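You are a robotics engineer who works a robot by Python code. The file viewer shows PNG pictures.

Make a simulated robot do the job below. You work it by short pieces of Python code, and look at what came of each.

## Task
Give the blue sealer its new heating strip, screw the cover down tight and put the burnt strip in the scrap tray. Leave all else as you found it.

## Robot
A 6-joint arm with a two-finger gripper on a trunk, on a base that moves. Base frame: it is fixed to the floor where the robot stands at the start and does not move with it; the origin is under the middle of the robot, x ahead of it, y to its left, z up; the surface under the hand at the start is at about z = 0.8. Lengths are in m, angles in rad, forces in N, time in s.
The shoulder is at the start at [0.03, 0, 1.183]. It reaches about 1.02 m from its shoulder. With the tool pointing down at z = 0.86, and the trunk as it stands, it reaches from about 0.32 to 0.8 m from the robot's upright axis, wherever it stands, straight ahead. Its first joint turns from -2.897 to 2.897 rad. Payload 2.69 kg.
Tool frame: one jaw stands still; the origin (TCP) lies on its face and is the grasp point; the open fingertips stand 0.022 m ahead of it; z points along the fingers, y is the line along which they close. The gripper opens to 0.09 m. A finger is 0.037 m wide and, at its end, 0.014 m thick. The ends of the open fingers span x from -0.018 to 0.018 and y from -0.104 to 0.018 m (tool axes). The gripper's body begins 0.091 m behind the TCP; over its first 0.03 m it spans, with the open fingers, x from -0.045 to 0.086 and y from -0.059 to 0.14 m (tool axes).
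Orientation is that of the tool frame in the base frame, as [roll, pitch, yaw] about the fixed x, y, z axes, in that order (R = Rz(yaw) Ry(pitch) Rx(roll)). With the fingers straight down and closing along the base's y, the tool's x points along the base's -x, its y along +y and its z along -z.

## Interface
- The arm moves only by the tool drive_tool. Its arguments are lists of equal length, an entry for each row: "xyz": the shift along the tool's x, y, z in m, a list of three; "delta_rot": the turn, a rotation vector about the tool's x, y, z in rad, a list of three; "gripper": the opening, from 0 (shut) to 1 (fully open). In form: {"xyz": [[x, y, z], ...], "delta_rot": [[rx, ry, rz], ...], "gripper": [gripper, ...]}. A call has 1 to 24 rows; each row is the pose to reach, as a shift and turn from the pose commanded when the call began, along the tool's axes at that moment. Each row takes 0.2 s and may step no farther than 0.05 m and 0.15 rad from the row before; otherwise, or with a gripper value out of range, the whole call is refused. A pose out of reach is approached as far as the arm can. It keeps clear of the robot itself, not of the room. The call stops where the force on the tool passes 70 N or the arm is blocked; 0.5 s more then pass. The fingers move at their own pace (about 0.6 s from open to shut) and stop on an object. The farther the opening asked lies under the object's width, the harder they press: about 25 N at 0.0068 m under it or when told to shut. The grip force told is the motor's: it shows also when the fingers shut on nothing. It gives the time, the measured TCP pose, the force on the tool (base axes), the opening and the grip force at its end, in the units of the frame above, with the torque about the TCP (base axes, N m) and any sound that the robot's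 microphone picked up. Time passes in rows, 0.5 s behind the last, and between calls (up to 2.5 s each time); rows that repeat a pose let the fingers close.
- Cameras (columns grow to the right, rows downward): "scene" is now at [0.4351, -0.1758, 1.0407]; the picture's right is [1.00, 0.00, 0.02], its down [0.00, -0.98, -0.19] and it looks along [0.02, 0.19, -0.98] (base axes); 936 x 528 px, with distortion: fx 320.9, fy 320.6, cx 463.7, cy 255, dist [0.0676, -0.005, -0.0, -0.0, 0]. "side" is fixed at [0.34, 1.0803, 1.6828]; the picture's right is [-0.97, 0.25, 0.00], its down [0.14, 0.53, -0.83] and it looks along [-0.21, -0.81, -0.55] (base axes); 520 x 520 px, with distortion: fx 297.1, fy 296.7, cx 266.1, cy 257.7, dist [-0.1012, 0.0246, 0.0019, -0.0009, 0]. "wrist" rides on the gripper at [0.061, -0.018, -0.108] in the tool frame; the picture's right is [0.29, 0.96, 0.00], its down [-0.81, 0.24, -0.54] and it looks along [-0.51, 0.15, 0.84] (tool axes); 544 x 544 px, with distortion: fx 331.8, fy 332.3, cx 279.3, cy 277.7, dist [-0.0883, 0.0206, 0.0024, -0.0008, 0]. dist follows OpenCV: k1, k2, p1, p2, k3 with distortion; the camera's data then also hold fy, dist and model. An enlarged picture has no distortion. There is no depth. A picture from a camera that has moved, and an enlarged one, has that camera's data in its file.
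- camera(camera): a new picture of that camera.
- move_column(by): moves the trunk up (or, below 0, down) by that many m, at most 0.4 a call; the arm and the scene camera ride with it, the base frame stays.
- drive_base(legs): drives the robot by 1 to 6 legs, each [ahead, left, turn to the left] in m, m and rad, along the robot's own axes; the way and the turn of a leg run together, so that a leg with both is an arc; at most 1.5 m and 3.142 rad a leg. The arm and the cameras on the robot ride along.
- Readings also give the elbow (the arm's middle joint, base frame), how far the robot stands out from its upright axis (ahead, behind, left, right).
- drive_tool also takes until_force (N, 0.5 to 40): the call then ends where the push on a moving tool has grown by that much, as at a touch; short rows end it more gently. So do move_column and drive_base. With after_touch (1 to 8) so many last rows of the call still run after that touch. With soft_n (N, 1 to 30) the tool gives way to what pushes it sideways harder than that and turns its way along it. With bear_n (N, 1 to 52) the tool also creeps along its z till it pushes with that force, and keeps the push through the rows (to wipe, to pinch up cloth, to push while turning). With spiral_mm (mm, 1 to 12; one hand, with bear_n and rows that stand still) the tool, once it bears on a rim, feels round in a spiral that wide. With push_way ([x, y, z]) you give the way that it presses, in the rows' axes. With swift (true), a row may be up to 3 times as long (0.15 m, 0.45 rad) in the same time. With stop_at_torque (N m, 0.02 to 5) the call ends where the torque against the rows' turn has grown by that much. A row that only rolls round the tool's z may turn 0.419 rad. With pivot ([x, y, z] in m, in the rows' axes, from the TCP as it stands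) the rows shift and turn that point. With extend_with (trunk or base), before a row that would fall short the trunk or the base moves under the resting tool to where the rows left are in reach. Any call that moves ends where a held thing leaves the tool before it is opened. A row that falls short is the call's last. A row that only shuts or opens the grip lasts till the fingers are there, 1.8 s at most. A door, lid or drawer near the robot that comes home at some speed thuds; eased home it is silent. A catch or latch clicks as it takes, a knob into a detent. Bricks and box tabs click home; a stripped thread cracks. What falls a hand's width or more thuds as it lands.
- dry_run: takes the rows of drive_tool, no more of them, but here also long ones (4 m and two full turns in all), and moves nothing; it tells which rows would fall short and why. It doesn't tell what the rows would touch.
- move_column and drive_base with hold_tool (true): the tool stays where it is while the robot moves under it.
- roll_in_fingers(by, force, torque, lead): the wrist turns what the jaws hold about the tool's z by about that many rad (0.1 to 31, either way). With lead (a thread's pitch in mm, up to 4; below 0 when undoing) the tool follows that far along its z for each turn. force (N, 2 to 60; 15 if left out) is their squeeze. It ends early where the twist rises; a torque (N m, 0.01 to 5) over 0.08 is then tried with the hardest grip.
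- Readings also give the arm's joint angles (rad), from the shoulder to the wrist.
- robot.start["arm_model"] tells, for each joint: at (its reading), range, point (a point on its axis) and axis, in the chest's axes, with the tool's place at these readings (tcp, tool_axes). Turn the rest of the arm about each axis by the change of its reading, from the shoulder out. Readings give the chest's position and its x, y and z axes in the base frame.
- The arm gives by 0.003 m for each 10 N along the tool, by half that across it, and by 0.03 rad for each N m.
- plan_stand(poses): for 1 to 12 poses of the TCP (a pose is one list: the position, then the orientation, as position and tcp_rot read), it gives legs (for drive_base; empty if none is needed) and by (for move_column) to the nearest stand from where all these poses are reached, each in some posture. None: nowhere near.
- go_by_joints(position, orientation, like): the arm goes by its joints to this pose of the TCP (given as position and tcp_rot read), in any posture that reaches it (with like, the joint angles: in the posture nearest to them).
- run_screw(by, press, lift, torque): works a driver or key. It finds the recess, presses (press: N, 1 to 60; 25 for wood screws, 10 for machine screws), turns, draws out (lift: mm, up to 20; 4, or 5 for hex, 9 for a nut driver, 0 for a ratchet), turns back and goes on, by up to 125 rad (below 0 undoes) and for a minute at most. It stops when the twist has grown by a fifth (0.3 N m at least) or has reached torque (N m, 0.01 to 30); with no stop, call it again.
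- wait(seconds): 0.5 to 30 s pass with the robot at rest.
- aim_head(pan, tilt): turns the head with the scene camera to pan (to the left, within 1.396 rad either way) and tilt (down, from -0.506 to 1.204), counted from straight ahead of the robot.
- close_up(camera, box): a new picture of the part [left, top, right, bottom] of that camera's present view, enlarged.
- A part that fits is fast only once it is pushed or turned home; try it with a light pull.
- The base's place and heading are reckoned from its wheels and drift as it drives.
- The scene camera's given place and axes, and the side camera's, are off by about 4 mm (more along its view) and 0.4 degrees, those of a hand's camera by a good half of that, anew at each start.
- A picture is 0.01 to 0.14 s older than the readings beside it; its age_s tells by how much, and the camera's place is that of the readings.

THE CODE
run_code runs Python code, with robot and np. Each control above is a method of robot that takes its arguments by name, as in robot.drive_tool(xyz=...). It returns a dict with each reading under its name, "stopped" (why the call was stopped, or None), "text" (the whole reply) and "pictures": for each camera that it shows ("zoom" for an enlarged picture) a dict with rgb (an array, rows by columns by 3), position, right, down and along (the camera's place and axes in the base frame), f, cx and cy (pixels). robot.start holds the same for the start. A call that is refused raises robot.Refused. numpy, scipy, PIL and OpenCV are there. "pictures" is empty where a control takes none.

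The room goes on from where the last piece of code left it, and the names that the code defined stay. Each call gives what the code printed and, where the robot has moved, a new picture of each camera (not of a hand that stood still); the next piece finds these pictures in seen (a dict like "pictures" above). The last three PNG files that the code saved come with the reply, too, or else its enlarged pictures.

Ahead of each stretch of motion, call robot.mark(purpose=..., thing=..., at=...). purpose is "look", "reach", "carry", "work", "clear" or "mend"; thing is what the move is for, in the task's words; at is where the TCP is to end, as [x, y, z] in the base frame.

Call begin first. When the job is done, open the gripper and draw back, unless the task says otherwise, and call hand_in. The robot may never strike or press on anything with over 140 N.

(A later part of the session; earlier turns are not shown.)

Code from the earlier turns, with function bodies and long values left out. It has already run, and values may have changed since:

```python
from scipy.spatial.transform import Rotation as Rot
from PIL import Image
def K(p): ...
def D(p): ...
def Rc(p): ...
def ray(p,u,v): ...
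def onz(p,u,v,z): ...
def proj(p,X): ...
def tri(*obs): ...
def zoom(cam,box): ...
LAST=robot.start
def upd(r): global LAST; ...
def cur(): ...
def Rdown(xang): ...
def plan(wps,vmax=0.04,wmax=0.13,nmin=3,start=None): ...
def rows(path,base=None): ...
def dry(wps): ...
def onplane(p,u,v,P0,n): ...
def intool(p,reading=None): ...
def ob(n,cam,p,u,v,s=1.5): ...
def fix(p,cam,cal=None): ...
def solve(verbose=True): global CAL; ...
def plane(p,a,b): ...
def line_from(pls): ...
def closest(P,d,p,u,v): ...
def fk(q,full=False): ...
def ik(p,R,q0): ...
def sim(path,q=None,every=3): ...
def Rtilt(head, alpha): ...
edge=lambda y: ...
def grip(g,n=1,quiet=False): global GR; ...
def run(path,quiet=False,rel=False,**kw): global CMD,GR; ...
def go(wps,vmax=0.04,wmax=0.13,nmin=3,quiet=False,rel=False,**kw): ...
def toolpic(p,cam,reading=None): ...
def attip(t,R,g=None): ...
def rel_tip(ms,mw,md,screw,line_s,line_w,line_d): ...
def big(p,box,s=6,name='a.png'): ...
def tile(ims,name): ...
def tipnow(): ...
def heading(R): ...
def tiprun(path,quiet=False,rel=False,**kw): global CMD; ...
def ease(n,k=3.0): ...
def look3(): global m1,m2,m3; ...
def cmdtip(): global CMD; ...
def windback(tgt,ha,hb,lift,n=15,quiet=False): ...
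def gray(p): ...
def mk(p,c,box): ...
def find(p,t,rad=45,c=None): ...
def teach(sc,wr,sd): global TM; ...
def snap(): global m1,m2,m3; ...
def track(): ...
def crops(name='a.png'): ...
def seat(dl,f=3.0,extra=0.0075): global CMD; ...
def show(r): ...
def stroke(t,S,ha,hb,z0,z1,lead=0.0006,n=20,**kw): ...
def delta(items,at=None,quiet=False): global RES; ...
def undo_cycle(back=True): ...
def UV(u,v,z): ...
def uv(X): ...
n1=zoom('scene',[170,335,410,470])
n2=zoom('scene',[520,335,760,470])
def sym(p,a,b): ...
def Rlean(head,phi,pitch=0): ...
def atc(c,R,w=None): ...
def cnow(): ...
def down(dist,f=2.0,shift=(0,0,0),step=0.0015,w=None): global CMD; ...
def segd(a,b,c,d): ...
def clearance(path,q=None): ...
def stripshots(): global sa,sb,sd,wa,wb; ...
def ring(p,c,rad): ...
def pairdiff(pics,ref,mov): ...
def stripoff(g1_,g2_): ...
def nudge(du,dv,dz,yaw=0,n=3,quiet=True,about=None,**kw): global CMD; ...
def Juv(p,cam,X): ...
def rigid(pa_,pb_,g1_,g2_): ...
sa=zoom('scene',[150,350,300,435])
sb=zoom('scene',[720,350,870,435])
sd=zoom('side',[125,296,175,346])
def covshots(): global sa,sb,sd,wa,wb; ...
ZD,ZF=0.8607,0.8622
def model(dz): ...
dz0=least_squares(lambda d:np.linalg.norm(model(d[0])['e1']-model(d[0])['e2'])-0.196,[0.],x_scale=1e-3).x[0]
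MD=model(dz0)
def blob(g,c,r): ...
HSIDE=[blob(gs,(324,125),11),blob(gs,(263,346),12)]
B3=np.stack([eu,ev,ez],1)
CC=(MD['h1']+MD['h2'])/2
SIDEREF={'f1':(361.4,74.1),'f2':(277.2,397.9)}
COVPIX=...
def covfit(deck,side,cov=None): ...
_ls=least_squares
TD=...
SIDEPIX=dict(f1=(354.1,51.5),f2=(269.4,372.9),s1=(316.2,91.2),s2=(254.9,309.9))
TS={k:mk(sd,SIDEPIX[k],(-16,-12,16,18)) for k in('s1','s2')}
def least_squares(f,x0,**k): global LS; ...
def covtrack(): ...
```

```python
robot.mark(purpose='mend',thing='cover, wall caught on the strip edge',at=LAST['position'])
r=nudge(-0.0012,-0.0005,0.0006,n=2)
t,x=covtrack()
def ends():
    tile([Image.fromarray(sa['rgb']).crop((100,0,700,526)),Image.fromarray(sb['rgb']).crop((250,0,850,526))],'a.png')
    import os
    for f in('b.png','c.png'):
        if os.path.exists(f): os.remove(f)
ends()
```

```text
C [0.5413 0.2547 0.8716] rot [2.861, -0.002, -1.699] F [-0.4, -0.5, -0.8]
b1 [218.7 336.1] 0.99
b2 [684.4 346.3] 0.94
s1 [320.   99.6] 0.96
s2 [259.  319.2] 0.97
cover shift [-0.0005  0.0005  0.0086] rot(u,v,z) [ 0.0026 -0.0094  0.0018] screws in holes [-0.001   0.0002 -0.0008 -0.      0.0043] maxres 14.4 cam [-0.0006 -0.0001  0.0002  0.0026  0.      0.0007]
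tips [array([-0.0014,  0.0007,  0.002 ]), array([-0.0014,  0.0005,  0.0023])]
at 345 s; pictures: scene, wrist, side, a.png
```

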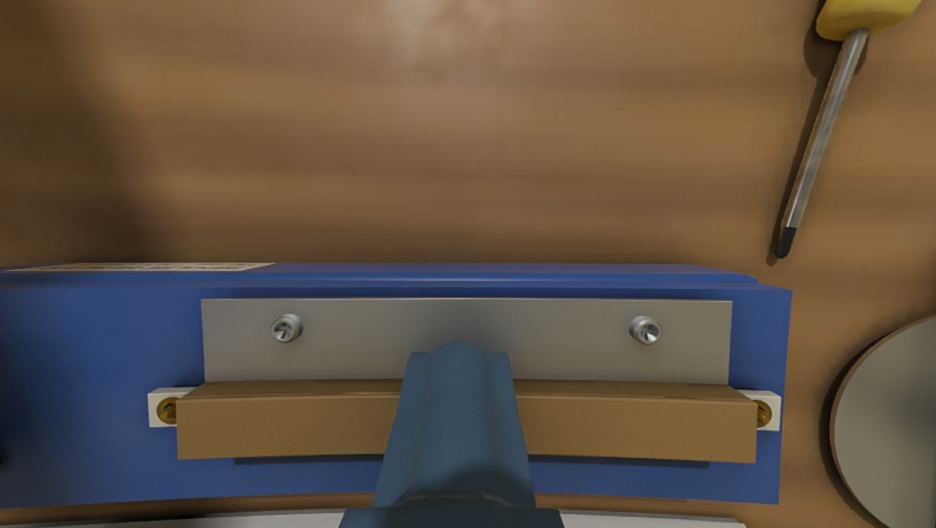

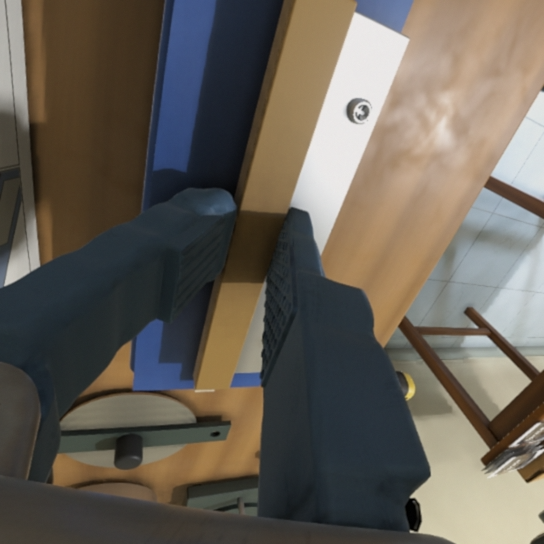

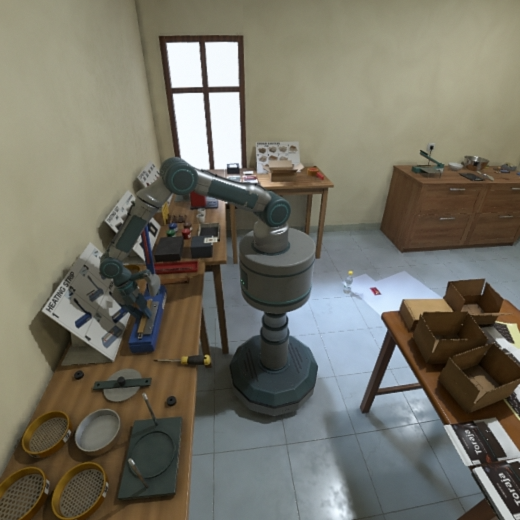

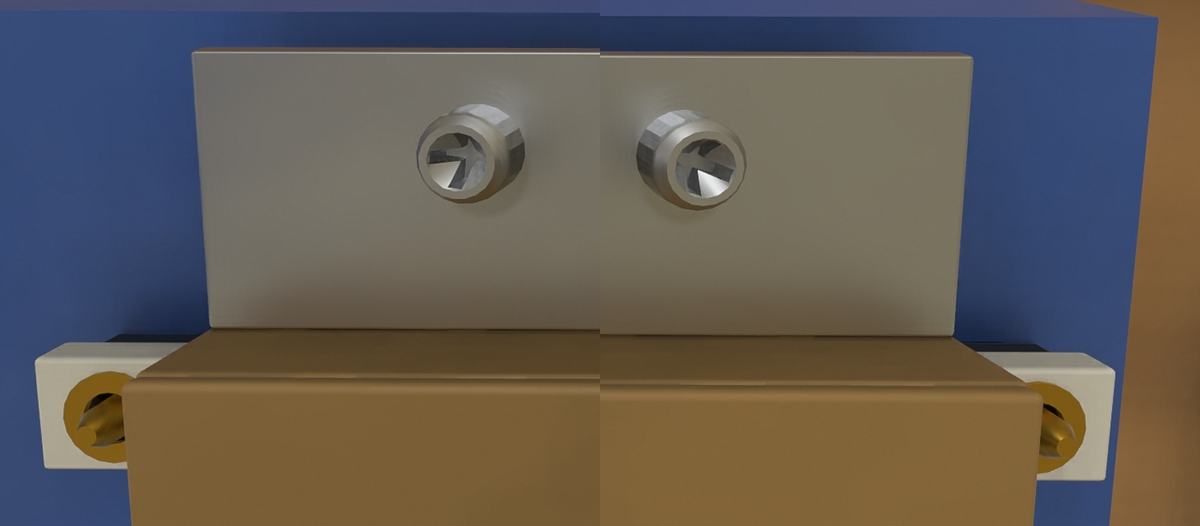

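```python
r=nudge(0.0012,-0.0006,-0.0006,n=2)
t,x=covtrack();ends()
```

```text
C [0.5424 0.2532 0.8721] rot [2.861, -0.002, -1.699] F [0.7, -0.3, -0.3]
b1 [226.8 337.9] 0.97
b2 [691.6 347.6] 0.95
s1 [321.   98.3] 0.99
s2 [260.  317.4] 0.97
cover shift [-0.0007 -0.0004  0.0086] rot(u,v,z) [ 0.0029 -0.01    0.0015] screws in holes [-0.001   0.0003 -0.0008 -0.      0.0043] maxres 13.7 cam [-0.0007  0.0002 -0.0002  0.0019 -0.0004  0.0001]
tips [array([-0.0016, -0.0001,  0.002 ]), array([-0.0016, -0.0004,  0.0023])]
at 346 s; pictures: scene, wrist, side, a.png
```

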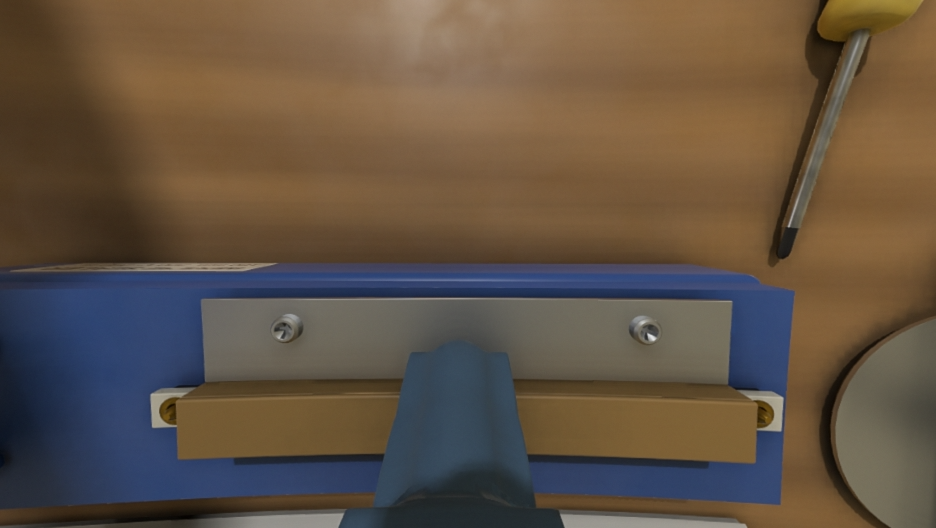

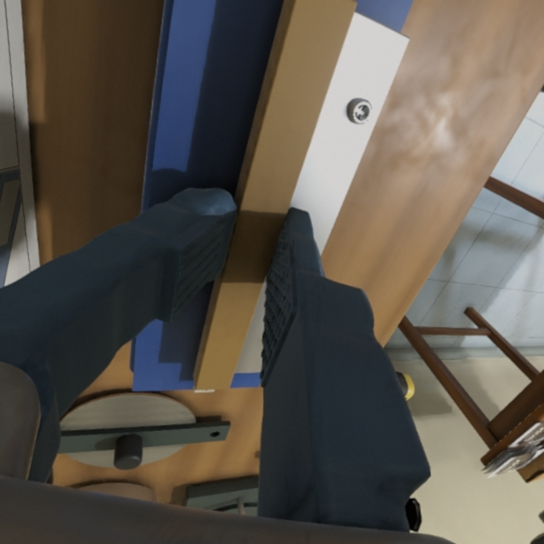

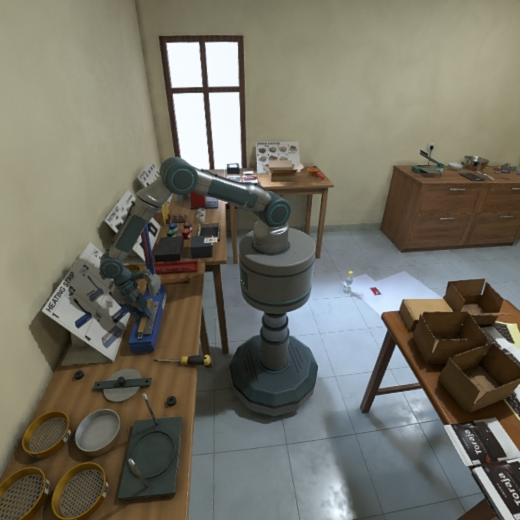

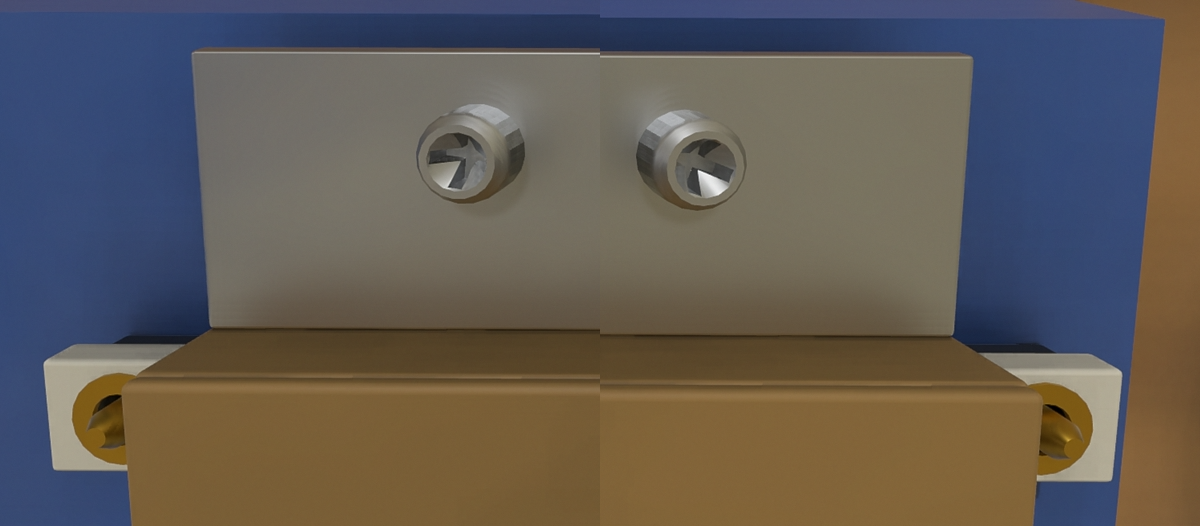

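```python
r=nudge(0.0015,0.0001,-0.0005,n=2)
t,x=covtrack();ends()
```

```text
C [0.5437 0.2524 0.8717] rot [2.857, -0.001, -1.698] F [-1.7, 0.8, -1.0]
b1 [230.  324.8] 0.98
b2 [705.7 334. ] 0.98
s1 [315.4  98.1] 0.99
s2 [254.1 317.1] 0.99
cover shift [ 0.0016 -0.0012  0.0082] rot(u,v,z) [ 0.0024 -0.0048  0.002 ] screws in holes [-0.001   0.0003 -0.0008 -0.      0.0043] maxres 13.7 cam [-0.0008  0.0003 -0.0001  0.0019  0.0019  0.0012]
tips [array([ 0.0007, -0.0009,  0.0015]), array([ 0.0007, -0.0012,  0.0018])]
at 347 s; pictures: scene, wrist, side, a.png
```

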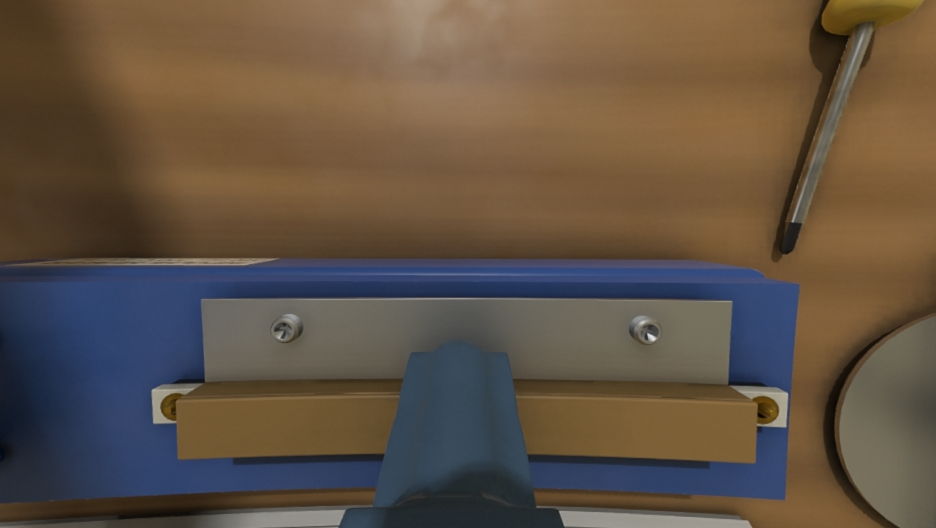

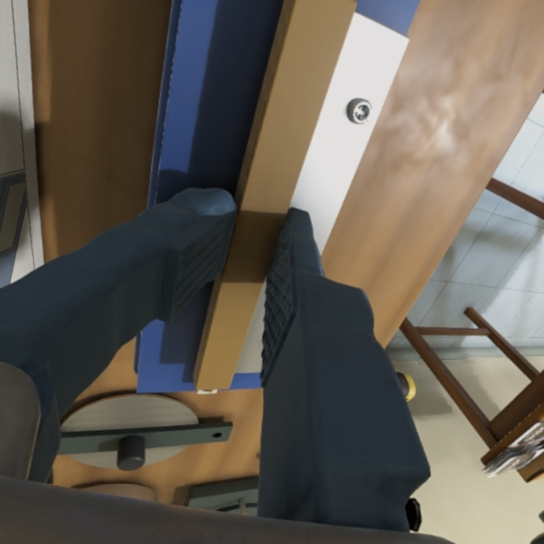

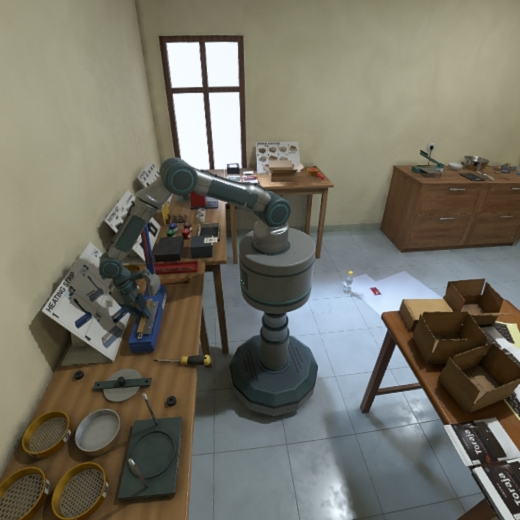

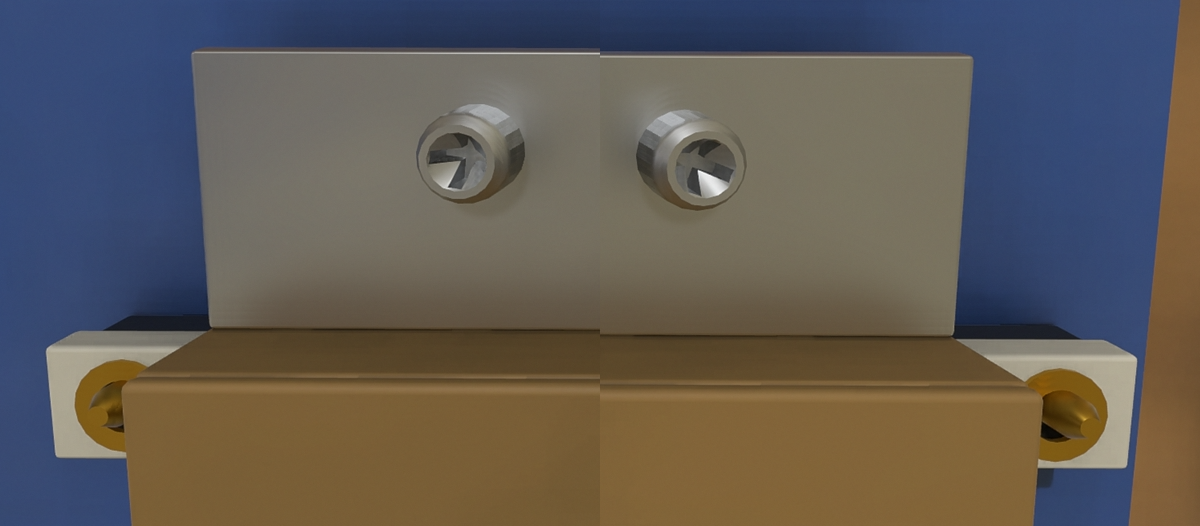

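```python
r=nudge(-0.0009,0.0008,-0.0008,n=2)
t,x=covtrack()
e=(t[0]+t[1])/2
r=nudge(-e[0]*.6,-e[1]*.6,-0.0022,n=3)
t,x=covtrack();ends()
```

```text
C [0.5431 0.253  0.8706] rot [2.861, -0.002, -1.699] F [1.0, 0.5, 0.1]
b1 [216.1 328.7] 0.97
b2 [707.4 337.8] 0.97
s1 [315.3 100.4] 0.97
s2 [253.7 319.8] 0.98
cover shift [ 0.0018 -0.0007  0.0073] rot(u,v,z) [ 0.0027 -0.0052  0.0013] screws in holes [-0.001   0.0003 -0.0008 -0.0001  0.0043] maxres 14.1 cam [-0.0004 -0.0003  0.0001  0.0034  0.0035  0.0008]
tips [array([ 0.0009, -0.0004,  0.0007]), array([ 0.0009, -0.0007,  0.001 ])]
C [0.5434 0.2532 0.868 ] rot [2.859, -0.002, -1.699] F [-1.1, -0.1, -0.9]
b1 [190 344] 0.87
b2 [718.6 355. ] 0.97
s1 [318.9 104.3] 0.84
s2 [255.2 327.1] 0.83
cover shift [0.001  0.0005 0.0054] rot(u,v,z) [-0.004  -0.0037 -0.0049] screws in holes [-0.0009 -0.0001 -0.0007 -0.0001  0.0041] maxres 11.8 cam [-0.0007  0.      0.0007  0.0012  0.0048 -0.0052]
tips [array([-0.0003,  0.0004, -0.0008]), array([ 0.0006,  0.0004, -0.0013])]
at 348 s; pictures: scene, wrist, side, a.png
```

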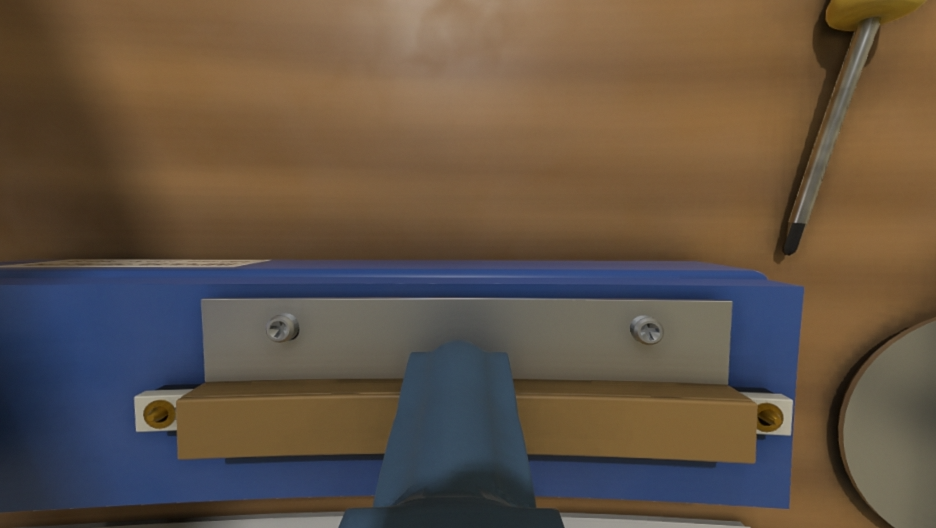

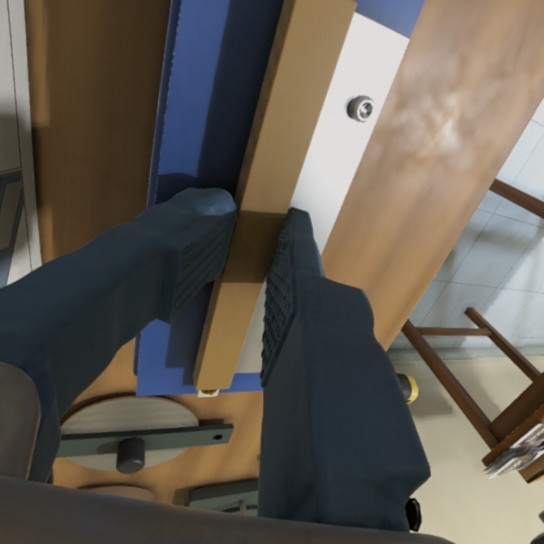

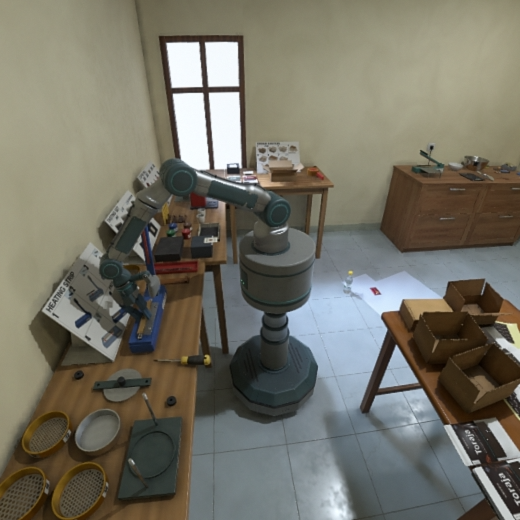

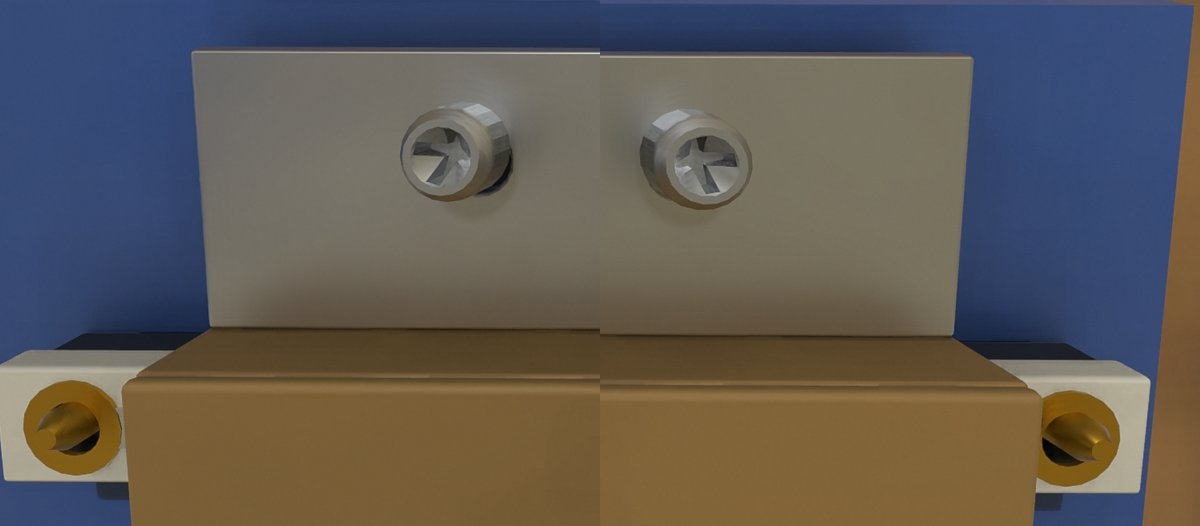

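```python
def headshots():
    global ha,hb,hw,sd
    ha=zoom('scene',[210,286,360,371]);hb=zoom('scene',[572,288,722,373]);hw=zoom('wrist',[315,63,405,153]);sd=zoom('side',[125,296,175,346])
    tile([big(ha,(340,140,590,390),2),big(hb,(340,140,590,390),2),big(hw,(172,172,372,372),2)],'a.png')
    tile([big(sd,(335,45,375,85),7),big(sd,(250,368,290,408),7),big(sd,(298,86,338,126),8),big(sd,(236,308,276,348),8)],'b.png')
headshots()
```

```text
at 348 s; pictures: a.png, b.png
```

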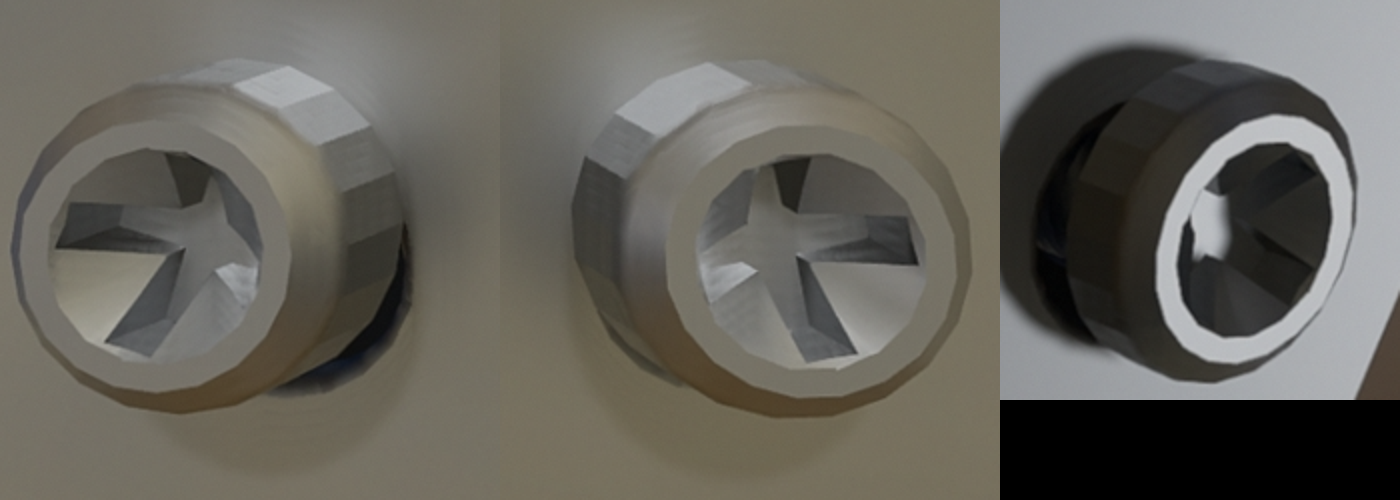

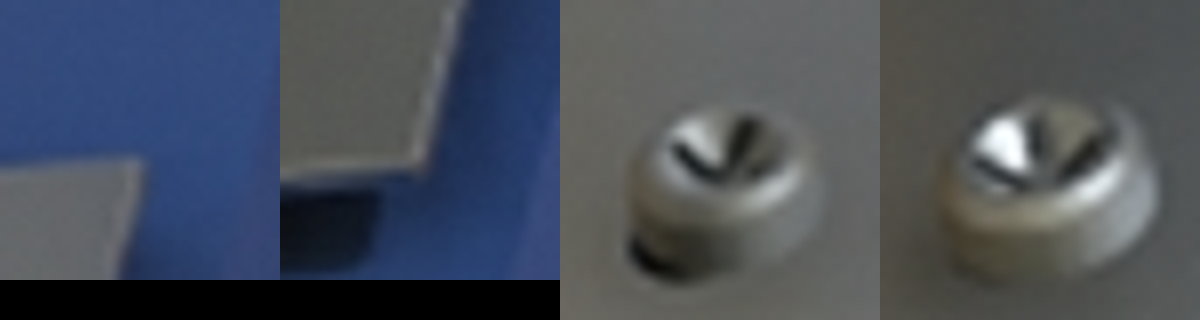

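```python
def covfit2(deck,side,cov=None):
    cov={k:v for k,v in (COVPIX if cov is None else cov).items() if k[0]!='s'}
    Sd=fix(sd,'side');off={k:np.array(SIDEREF[k])-proj(Sd,B3@MD[k])[0] for k in SIDEREF}
    def cam(p,x):
        q=fix(p,'scene');q['position']=q['position']+x[:3];q['right'],q['down'],q['along']=(Rot.from_rotvec(x[3:6]).as_matrix()@Rc(q)).T;return q
    def f(x):
        R=Rot.from_rotvec(x[9:12]).as_matrix();P={k:CC+R@(v-CC)+x[6:9] for k,v in MD.items()};cams=[cam(sa,x),cam(sb,x)];out=[]
        for k,(i,u,v) in cov.items(): out+=list((proj(cams[i],B3@P[k])[0]-(u,v))/(3 if k[0]=='r' else 1.2))
        for k,(i,u,v) in deck.items(): out+=list((proj(cams[i],B3@MD[k])[0]-(u,v))/(3 if k[0]=='b' else 1.2))
        for k,p in side.items(): out+=list((proj(Sd,B3@P[k])[0]+off[k]-p)/0.4)
        return np.r_[out,x[3:6]/0.005]
    s=_ls(f,np.zeros(12),x_scale=1e-3);print('cover shift',s.x[6:9],'rot',s.x[9:12],'maxres',np.abs(s.fun).max().round(1));return (lambda p:cam(p,s.x)),s.x
def screwpose(i,camf,pic,top,base,sidepx):
    Sd=fix(sd,'side');H=np.r_[MD['h%d'%i][:2],ZD];off=HSIDE[i-1]-proj(Sd,B3@H)[0];q=camf(pic)
    X,e=tri((q,*top),(Sd,*(np.array(sidepx)-off)));Bs=onz(q,*base,X[2]-0.0041);ax=uv(X-Bs);ax/=np.linalg.norm(ax)
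    print('screw',i,'top-hole',uv(X)-H,e,'axis',ax.round(3),'tip-hole',uv(X)-ax*0.0121-H)
cf,x=covfit2(dict(c2=(1,843,5),b1=(0,188,333),b2=(1,716,344)),dict(f1=(354.5,67.5),f2=(269.8,390.9)))
screwpose(1,cf,ha,(418,267),(459.5,249.5),(318.5,103.9));screwpose(2,cf,hb,(495.3,270.3),(461.5,249.5),(255.9,325.8))
# the same for the first state, screws loose in their holes
c0=lambda p:{**fix(p,'scene'),'position':fix(p,'scene')['position']+[0,0,dz0]}
screwpose(1,c0,n1,(511,195),(529,172),(320.5,106.4));screwpose(2,c0,n2,(388,198),(370,173),(258.1,327.8))
```

```text
cover shift [0.0017 0.0008 0.0048] rot [ 0.0015 -0.011   0.001 ] maxres 0.8
screw 1 top-hole [-0.0005  0.0008  0.0123] [0.0001, 0.0001] axis [-0.105  0.016  0.994] tip-hole [0.0008 0.0006 0.0003]
screw 2 top-hole [0.0002 0.0005 0.0115] [0.0, 0.0] axis [-0.06  -0.11   0.992] tip-hole [ 0.0009  0.0018 -0.0005]
screw 1 top-hole [-0.0008  0.0003  0.0106] [0.0002, 0.0002] axis [-0.105  0.06   0.993] tip-hole [ 0.0005 -0.0004 -0.0014]
screw 2 top-hole [ 0.   -0.    0.01] [0.0002, 0.0002] axis [-0.057  0.005  0.998] tip-hole [ 0.0007 -0.0001 -0.0021]
at 348 s; pictures: none, as the robot has not moved
```

```python
robot.mark(purpose='mend',thing='cover, screw tips into their holes',at=LAST['position'])
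TD2={k:(i,mk((sa,sb)[i],c,box)) for k,(i,c,box) in dict(b1=(0,(188,333),(-35,-14,40,14)),b2=(1,(716,344),(-40,-14,35,13))).items()}
TF={'f1':mk(sd,(354.5,67.5),(-22,-7,5,18)),'f2':mk(sd,(269.8,390.9),(-22,-20,7,3))}
THS={1:mk(sd,(318.5,103.9),(-13,-7,13,10)),2:mk(sd,(255.9,325.8),(-14,-8,15,11))}
THA={1:mk(ha,(418,267),(-80,-85,95,85)),2:mk(hb,(495.3,270.3),(-95,-85,85,85))}
def covtrack2():
    covshots();headshots();import os;os.remove('c.png');deck={};side={}
    for k,(i,T_) in TD2.items():
        c,s=find((sa,sb)[i],T_,60);deck[k]=(i,*c);print(k,c.round(1),s,end='; ')
    for k,T_ in TF.items():
        c,s=find(sd,T_,18);side[k]=c;print(k,c.round(1),s,end='; ')
    print();cf,x=covfit2(deck,side);out=[]
    for i,p in((1,ha),(2,hb)):
        c,s=find(sd,THS[i],15);c2_,s2_=find(p,THA[i],70);print(c.round(1),s,c2_.round(1),s2_,end=' ')
        Sd=fix(sd,'side');H=np.r_[MD['h%d'%i][:2],ZD];off=HSIDE[i-1]-proj(Sd,B3@H)[0];X,e=tri((cf(p),*c2_),(Sd,*(c-off)));print('top',i,uv(X)-H,e);out.append(uv(X)-H)
    return x,out
r=nudge(-0.0010,-0.0009,0.0012,n=3)
x,tops=covtrack2()
```

```text
C [0.5406 0.2523 0.8684] rot [2.862, 0.001, -1.699] F [0.3, -0.5, -2.2]
b1 [212.9 349. ] 0.99; b2 [716.2 355.8] 1.0; f1 [361.7  67.5] 0.99; f2 [275.5 383.1] 0.97; 
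cover shift [-0.0004 -0.0013  0.005 ] rot [ 0.0177 -0.0264  0.0008] maxres 4.0
[319.  106.2] 0.91 [474.8 291.3] 0.83 top 1 [-0.0013  0.0024  0.0124] [0.0002, 0.0002]
[260.2 320.8] 0.81 [503.2 291.9] 0.58 top 2 [-0.0011 -0.0008  0.0127] [0.0003, 0.0003]
at 349 s; pictures: scene, wrist, side, a.png, b.png
```

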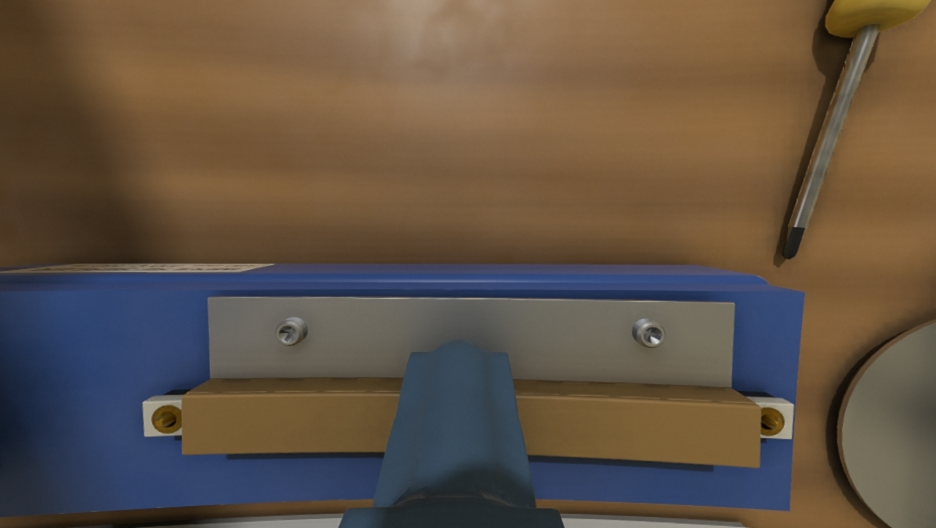

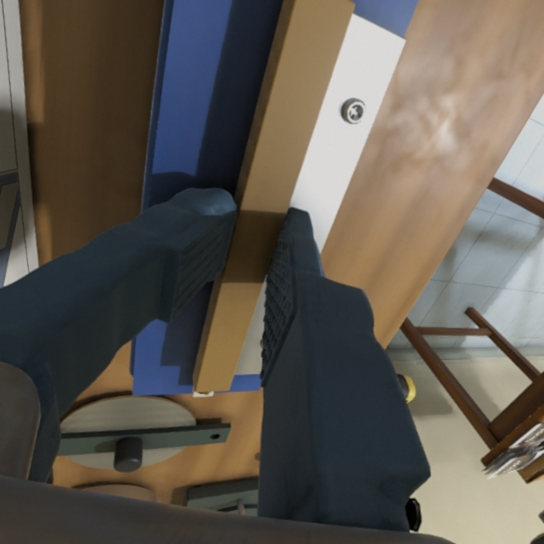

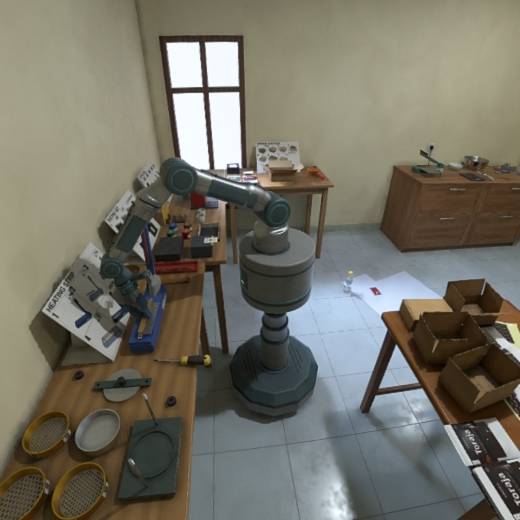

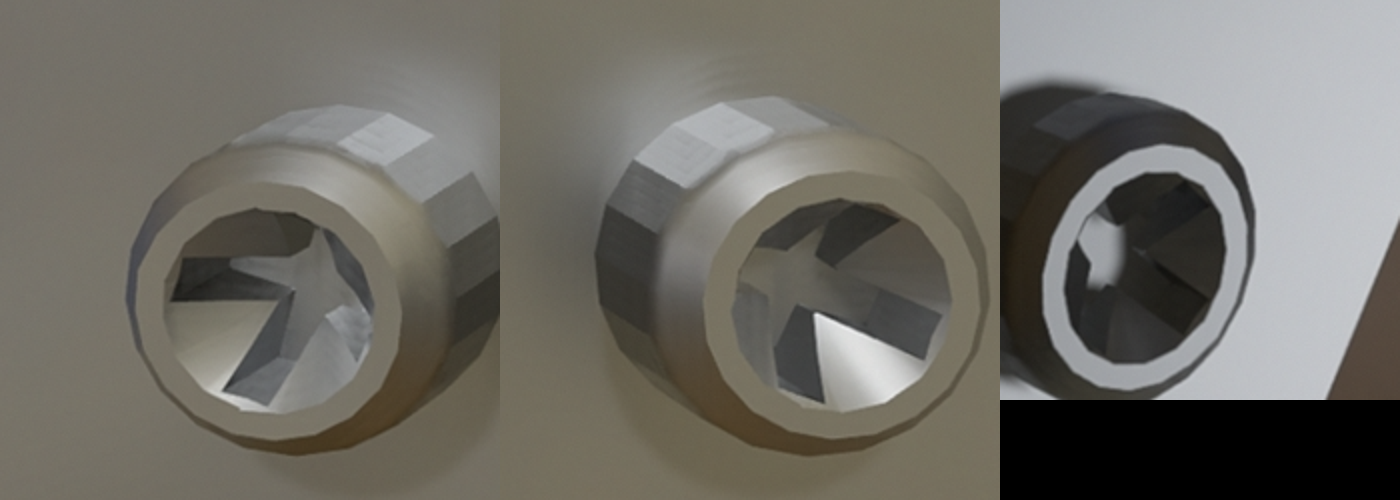

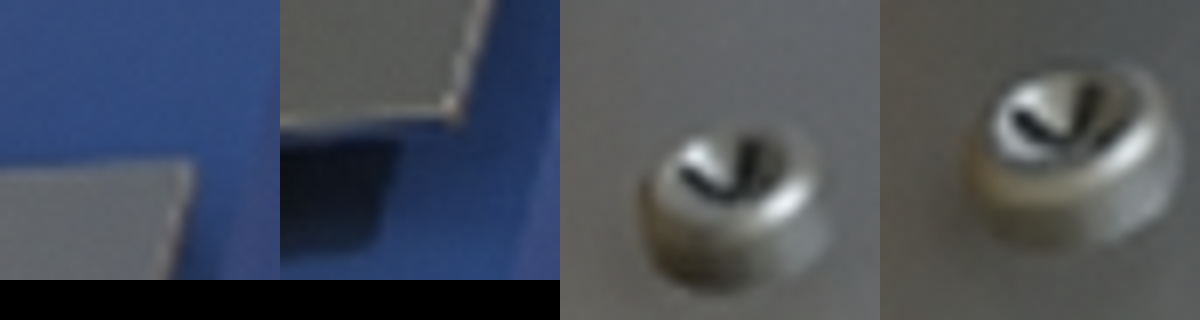

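```python
Image.fromarray(sa['rgb']).save('a.png');Image.fromarray(sb['rgb']).save('b.png');tile([Image.fromarray(wa['rgb']),Image.fromarray(sd['rgb'])],'c.png')
print(LAST['head pan, tilt'],LAST['torque'],LAST['gripper_width'],LAST['grip_force'])
```

```text
[0.0, 0.38] [0.04, -0.03, 0.01] 0.018 14.9
at 349 s; pictures: a.png, b.png, c.png
```

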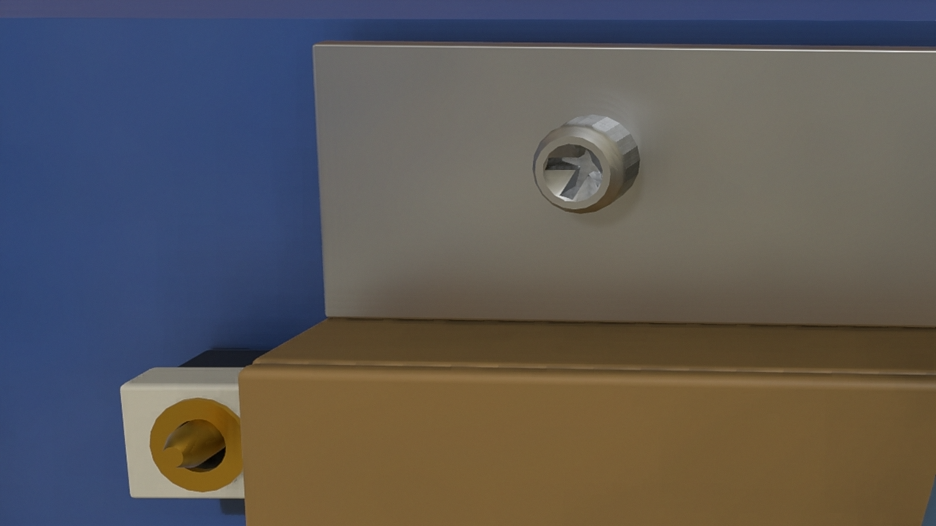

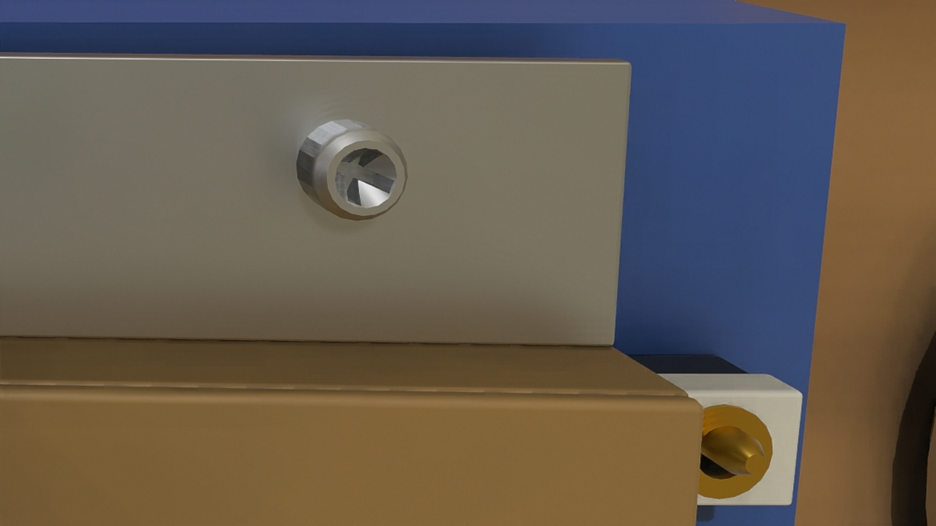

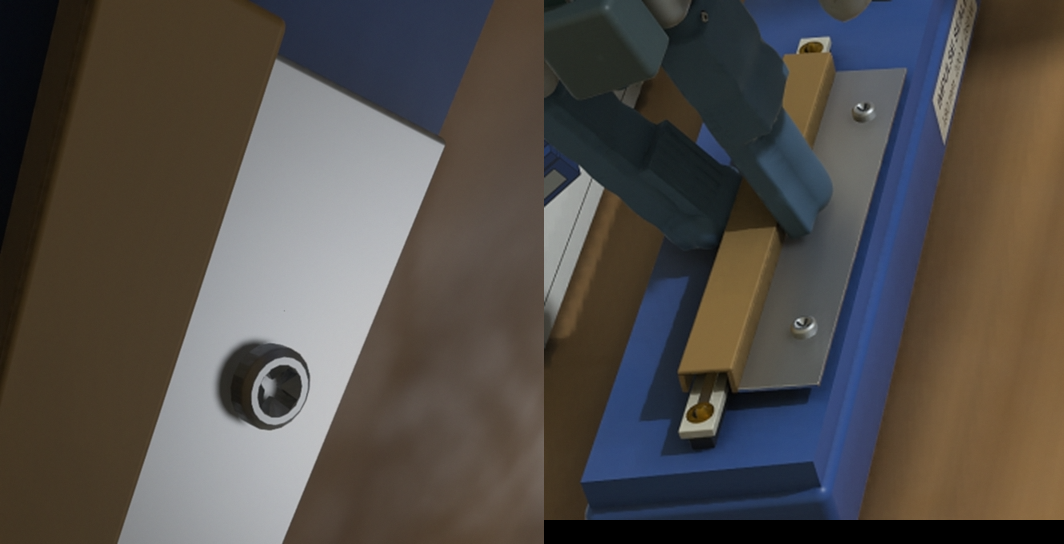

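```python
COVPIX=dict(f1=(0,313,45),fi1=(0,327,317),f2=(1,631,64),fi2=(1,614,346),rt1=(0,239,373),rt2=(1,701,406))
cf,x=covfit2(dict(c2=(1,845,24),b1=(0,212.9,349),b2=(1,716.2,355.8)),dict(f1=(361.7,67.5),f2=(274.3,382.6)))
screwpose(1,cf,ha,(474,295),(515,273),(319,106.6));screwpose(2,cf,hb,(510.5,292),(473,269),(260.2,321.5))
```

```text
cover shift [-0.0003 -0.001   0.0052] rot [ 0.0236 -0.0285 -0.0023] maxres 0.8
screw 1 top-hole [-0.0001 -0.0001  0.0101] [0.0001, 0.0001] axis [-0.062 -0.029  0.998] tip-hole [ 0.0007  0.0003 -0.002 ]
screw 2 top-hole [-0.001  -0.0006  0.0125] [0.0003, 0.0003] axis [-0.12  -0.088  0.989] tip-hole [0.0004 0.0004 0.0006]
at 349 s; pictures: none, as the robot has not moved
```

```python
TC2={k:(i,mk((sa,sb)[i],(u,v),box)) for k,(i,u,v),box in [(k,COVPIX[k],b) for k,b in dict(f1=(-15,-12,30,30),f2=(-30,-12,15,30),fi1=(-10,-25,30,14),fi2=(-30,-25,6,8)).items()]}
THS={1:mk(sd,(319,106.6),(-13,-7,13,10)),2:mk(sd,(260.2,321.5),(-14,-8,15,11))}
THA={1:mk(ha,(474,295),(-80,-85,95,85)),2:mk(hb,(510.5,292),(-95,-85,85,85))}
_cs=covshots
def covshots():
    global COVPIX
    _cs();COVPIX={}
    for k,(i,T_) in TC2.items():
        c,s=find((sa,sb)[i],T_,30);COVPIX[k]=(i,*c);print(k,c.round(1),s,end='; ')
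r=nudge(0.0004,0.0003,-0.0022,n=3)
x,tops=covtrack2()
```

```text
C [0.5425 0.2539 0.8668] rot [2.858, -0.002, -1.698] F [-0.1, -0.1, -0.8]
f1 [313.5  44.7] 0.99; f2 [631.3  63.9] 1.0; fi1 [327.3 316.5] 0.99; fi2 [614.4 346.1] 0.99; b1 [194.5 342.1] 1.0; b2 [716.1 353.9] 1.0; f1 [358.7  71.4] 0.99; f2 [271.9 389.4] 0.97; 
cover shift [0.0005 0.0008 0.0042] rot [ 0.0176 -0.0275 -0.0013] maxres 1.0
[319.  106.6] 1.0 [438.5 280.9] 0.99 top 1 [-0.0002  0.0002  0.0103] [0.0001, 0.0001]
[257.6 325.3] 0.94 [490.8 289.1] 0.97 top 2 [-0.0002  0.      0.0113] [0.0001, 0.0001]
at 350 s; pictures: scene, wrist, side, a.png, b.png
```

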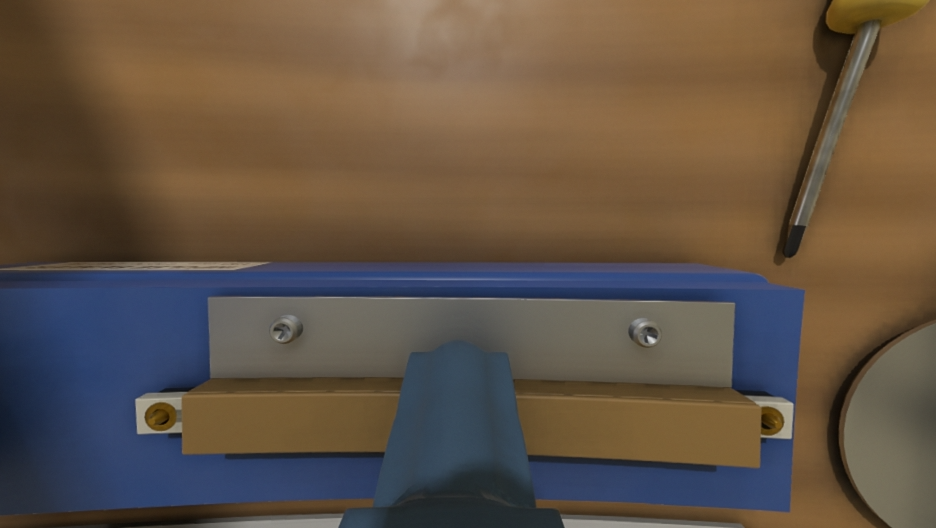

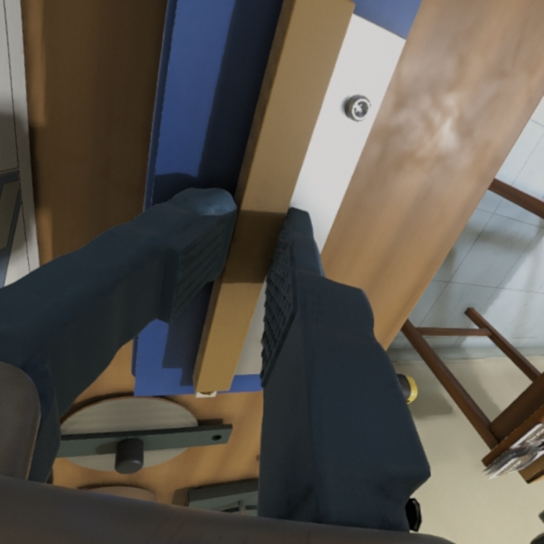

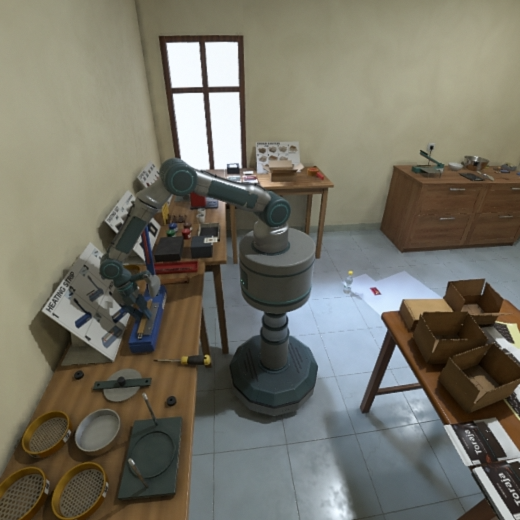

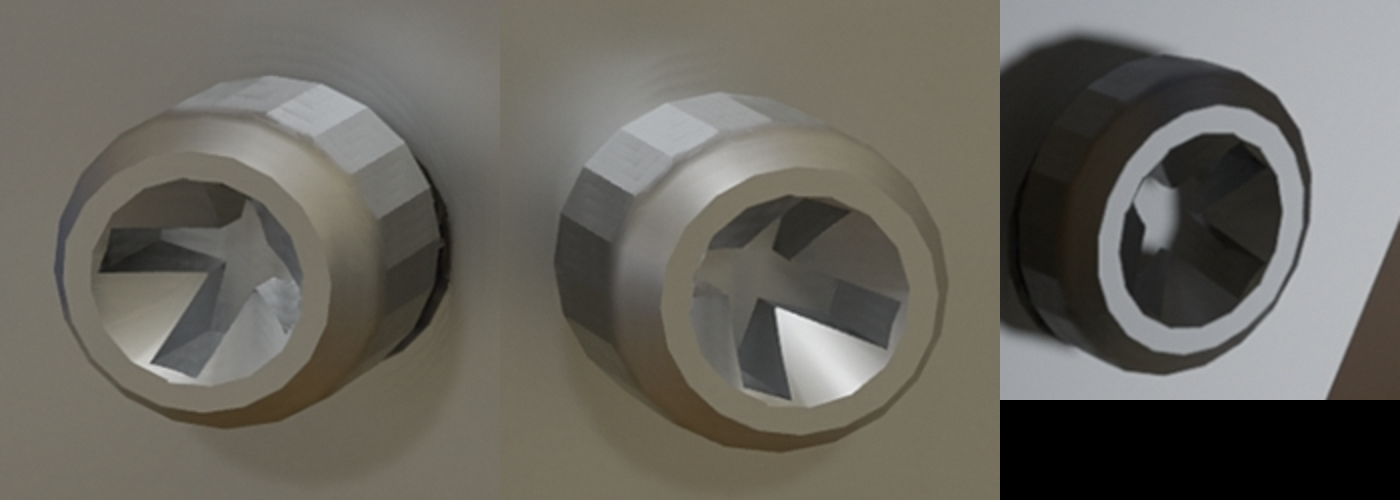

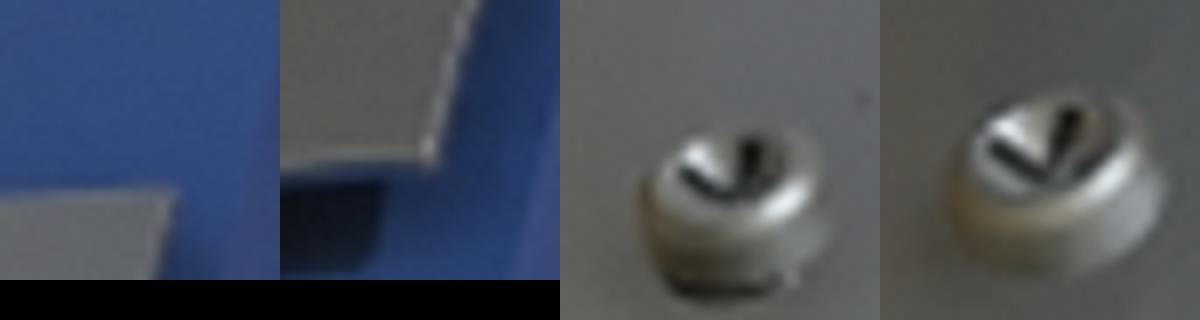

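```python
robot.mark(purpose='carry',thing='cover onto the deck',at=(cur()[0]-[0,0,.004]).tolist())
r=down(0.0076,f=3,shift=UV(-0.0004,-0.0006,0),step=0.00125);print(cnow())
x,tops=covtrack2()
```

```text
t 351.4 pos [0.5739, 0.18, 0.8822] rot [2.858, -0.002, -1.698] F [-0.5, 0.0, -0.8] M [0.01, 0.02, 0.0] w 0.018 gf 14.3 q7 -1.258 | stopped in row 6: the force on the tool changed by as much as was asked; the commanded pose now lies on the ro
[0.5395 0.2543 0.863 ]
f1 [293.9  49. ] 0.99; f2 [622.2  57.1] 0.99; fi1 [313.7 323.3] 0.99; fi2 [601.7 334.2] 0.98; b1 [159.3 377. ] 1.0; b2 [751.8 388.1] 1.0; f1 [363.7  74.7] 0.98; f2 [280.3 397.6] 0.94; 
cover shift [-0.0012  0.0004  0.0003] rot [ 0.0021 -0.0057  0.001 ] maxres 1.1
[319.  106.7] 0.99 [404 335] 0.77 top 1 [-0.0005  0.0012  0.0112] [0.0001, 0.0001]
[258.9 327.1] 0.95 [525.1 332.8] 0.94 top 2 [-0.0004 -0.      0.0103] [0.0002, 0.0002]
at 351 s; pictures: scene, wrist, side, a.png, b.png
```

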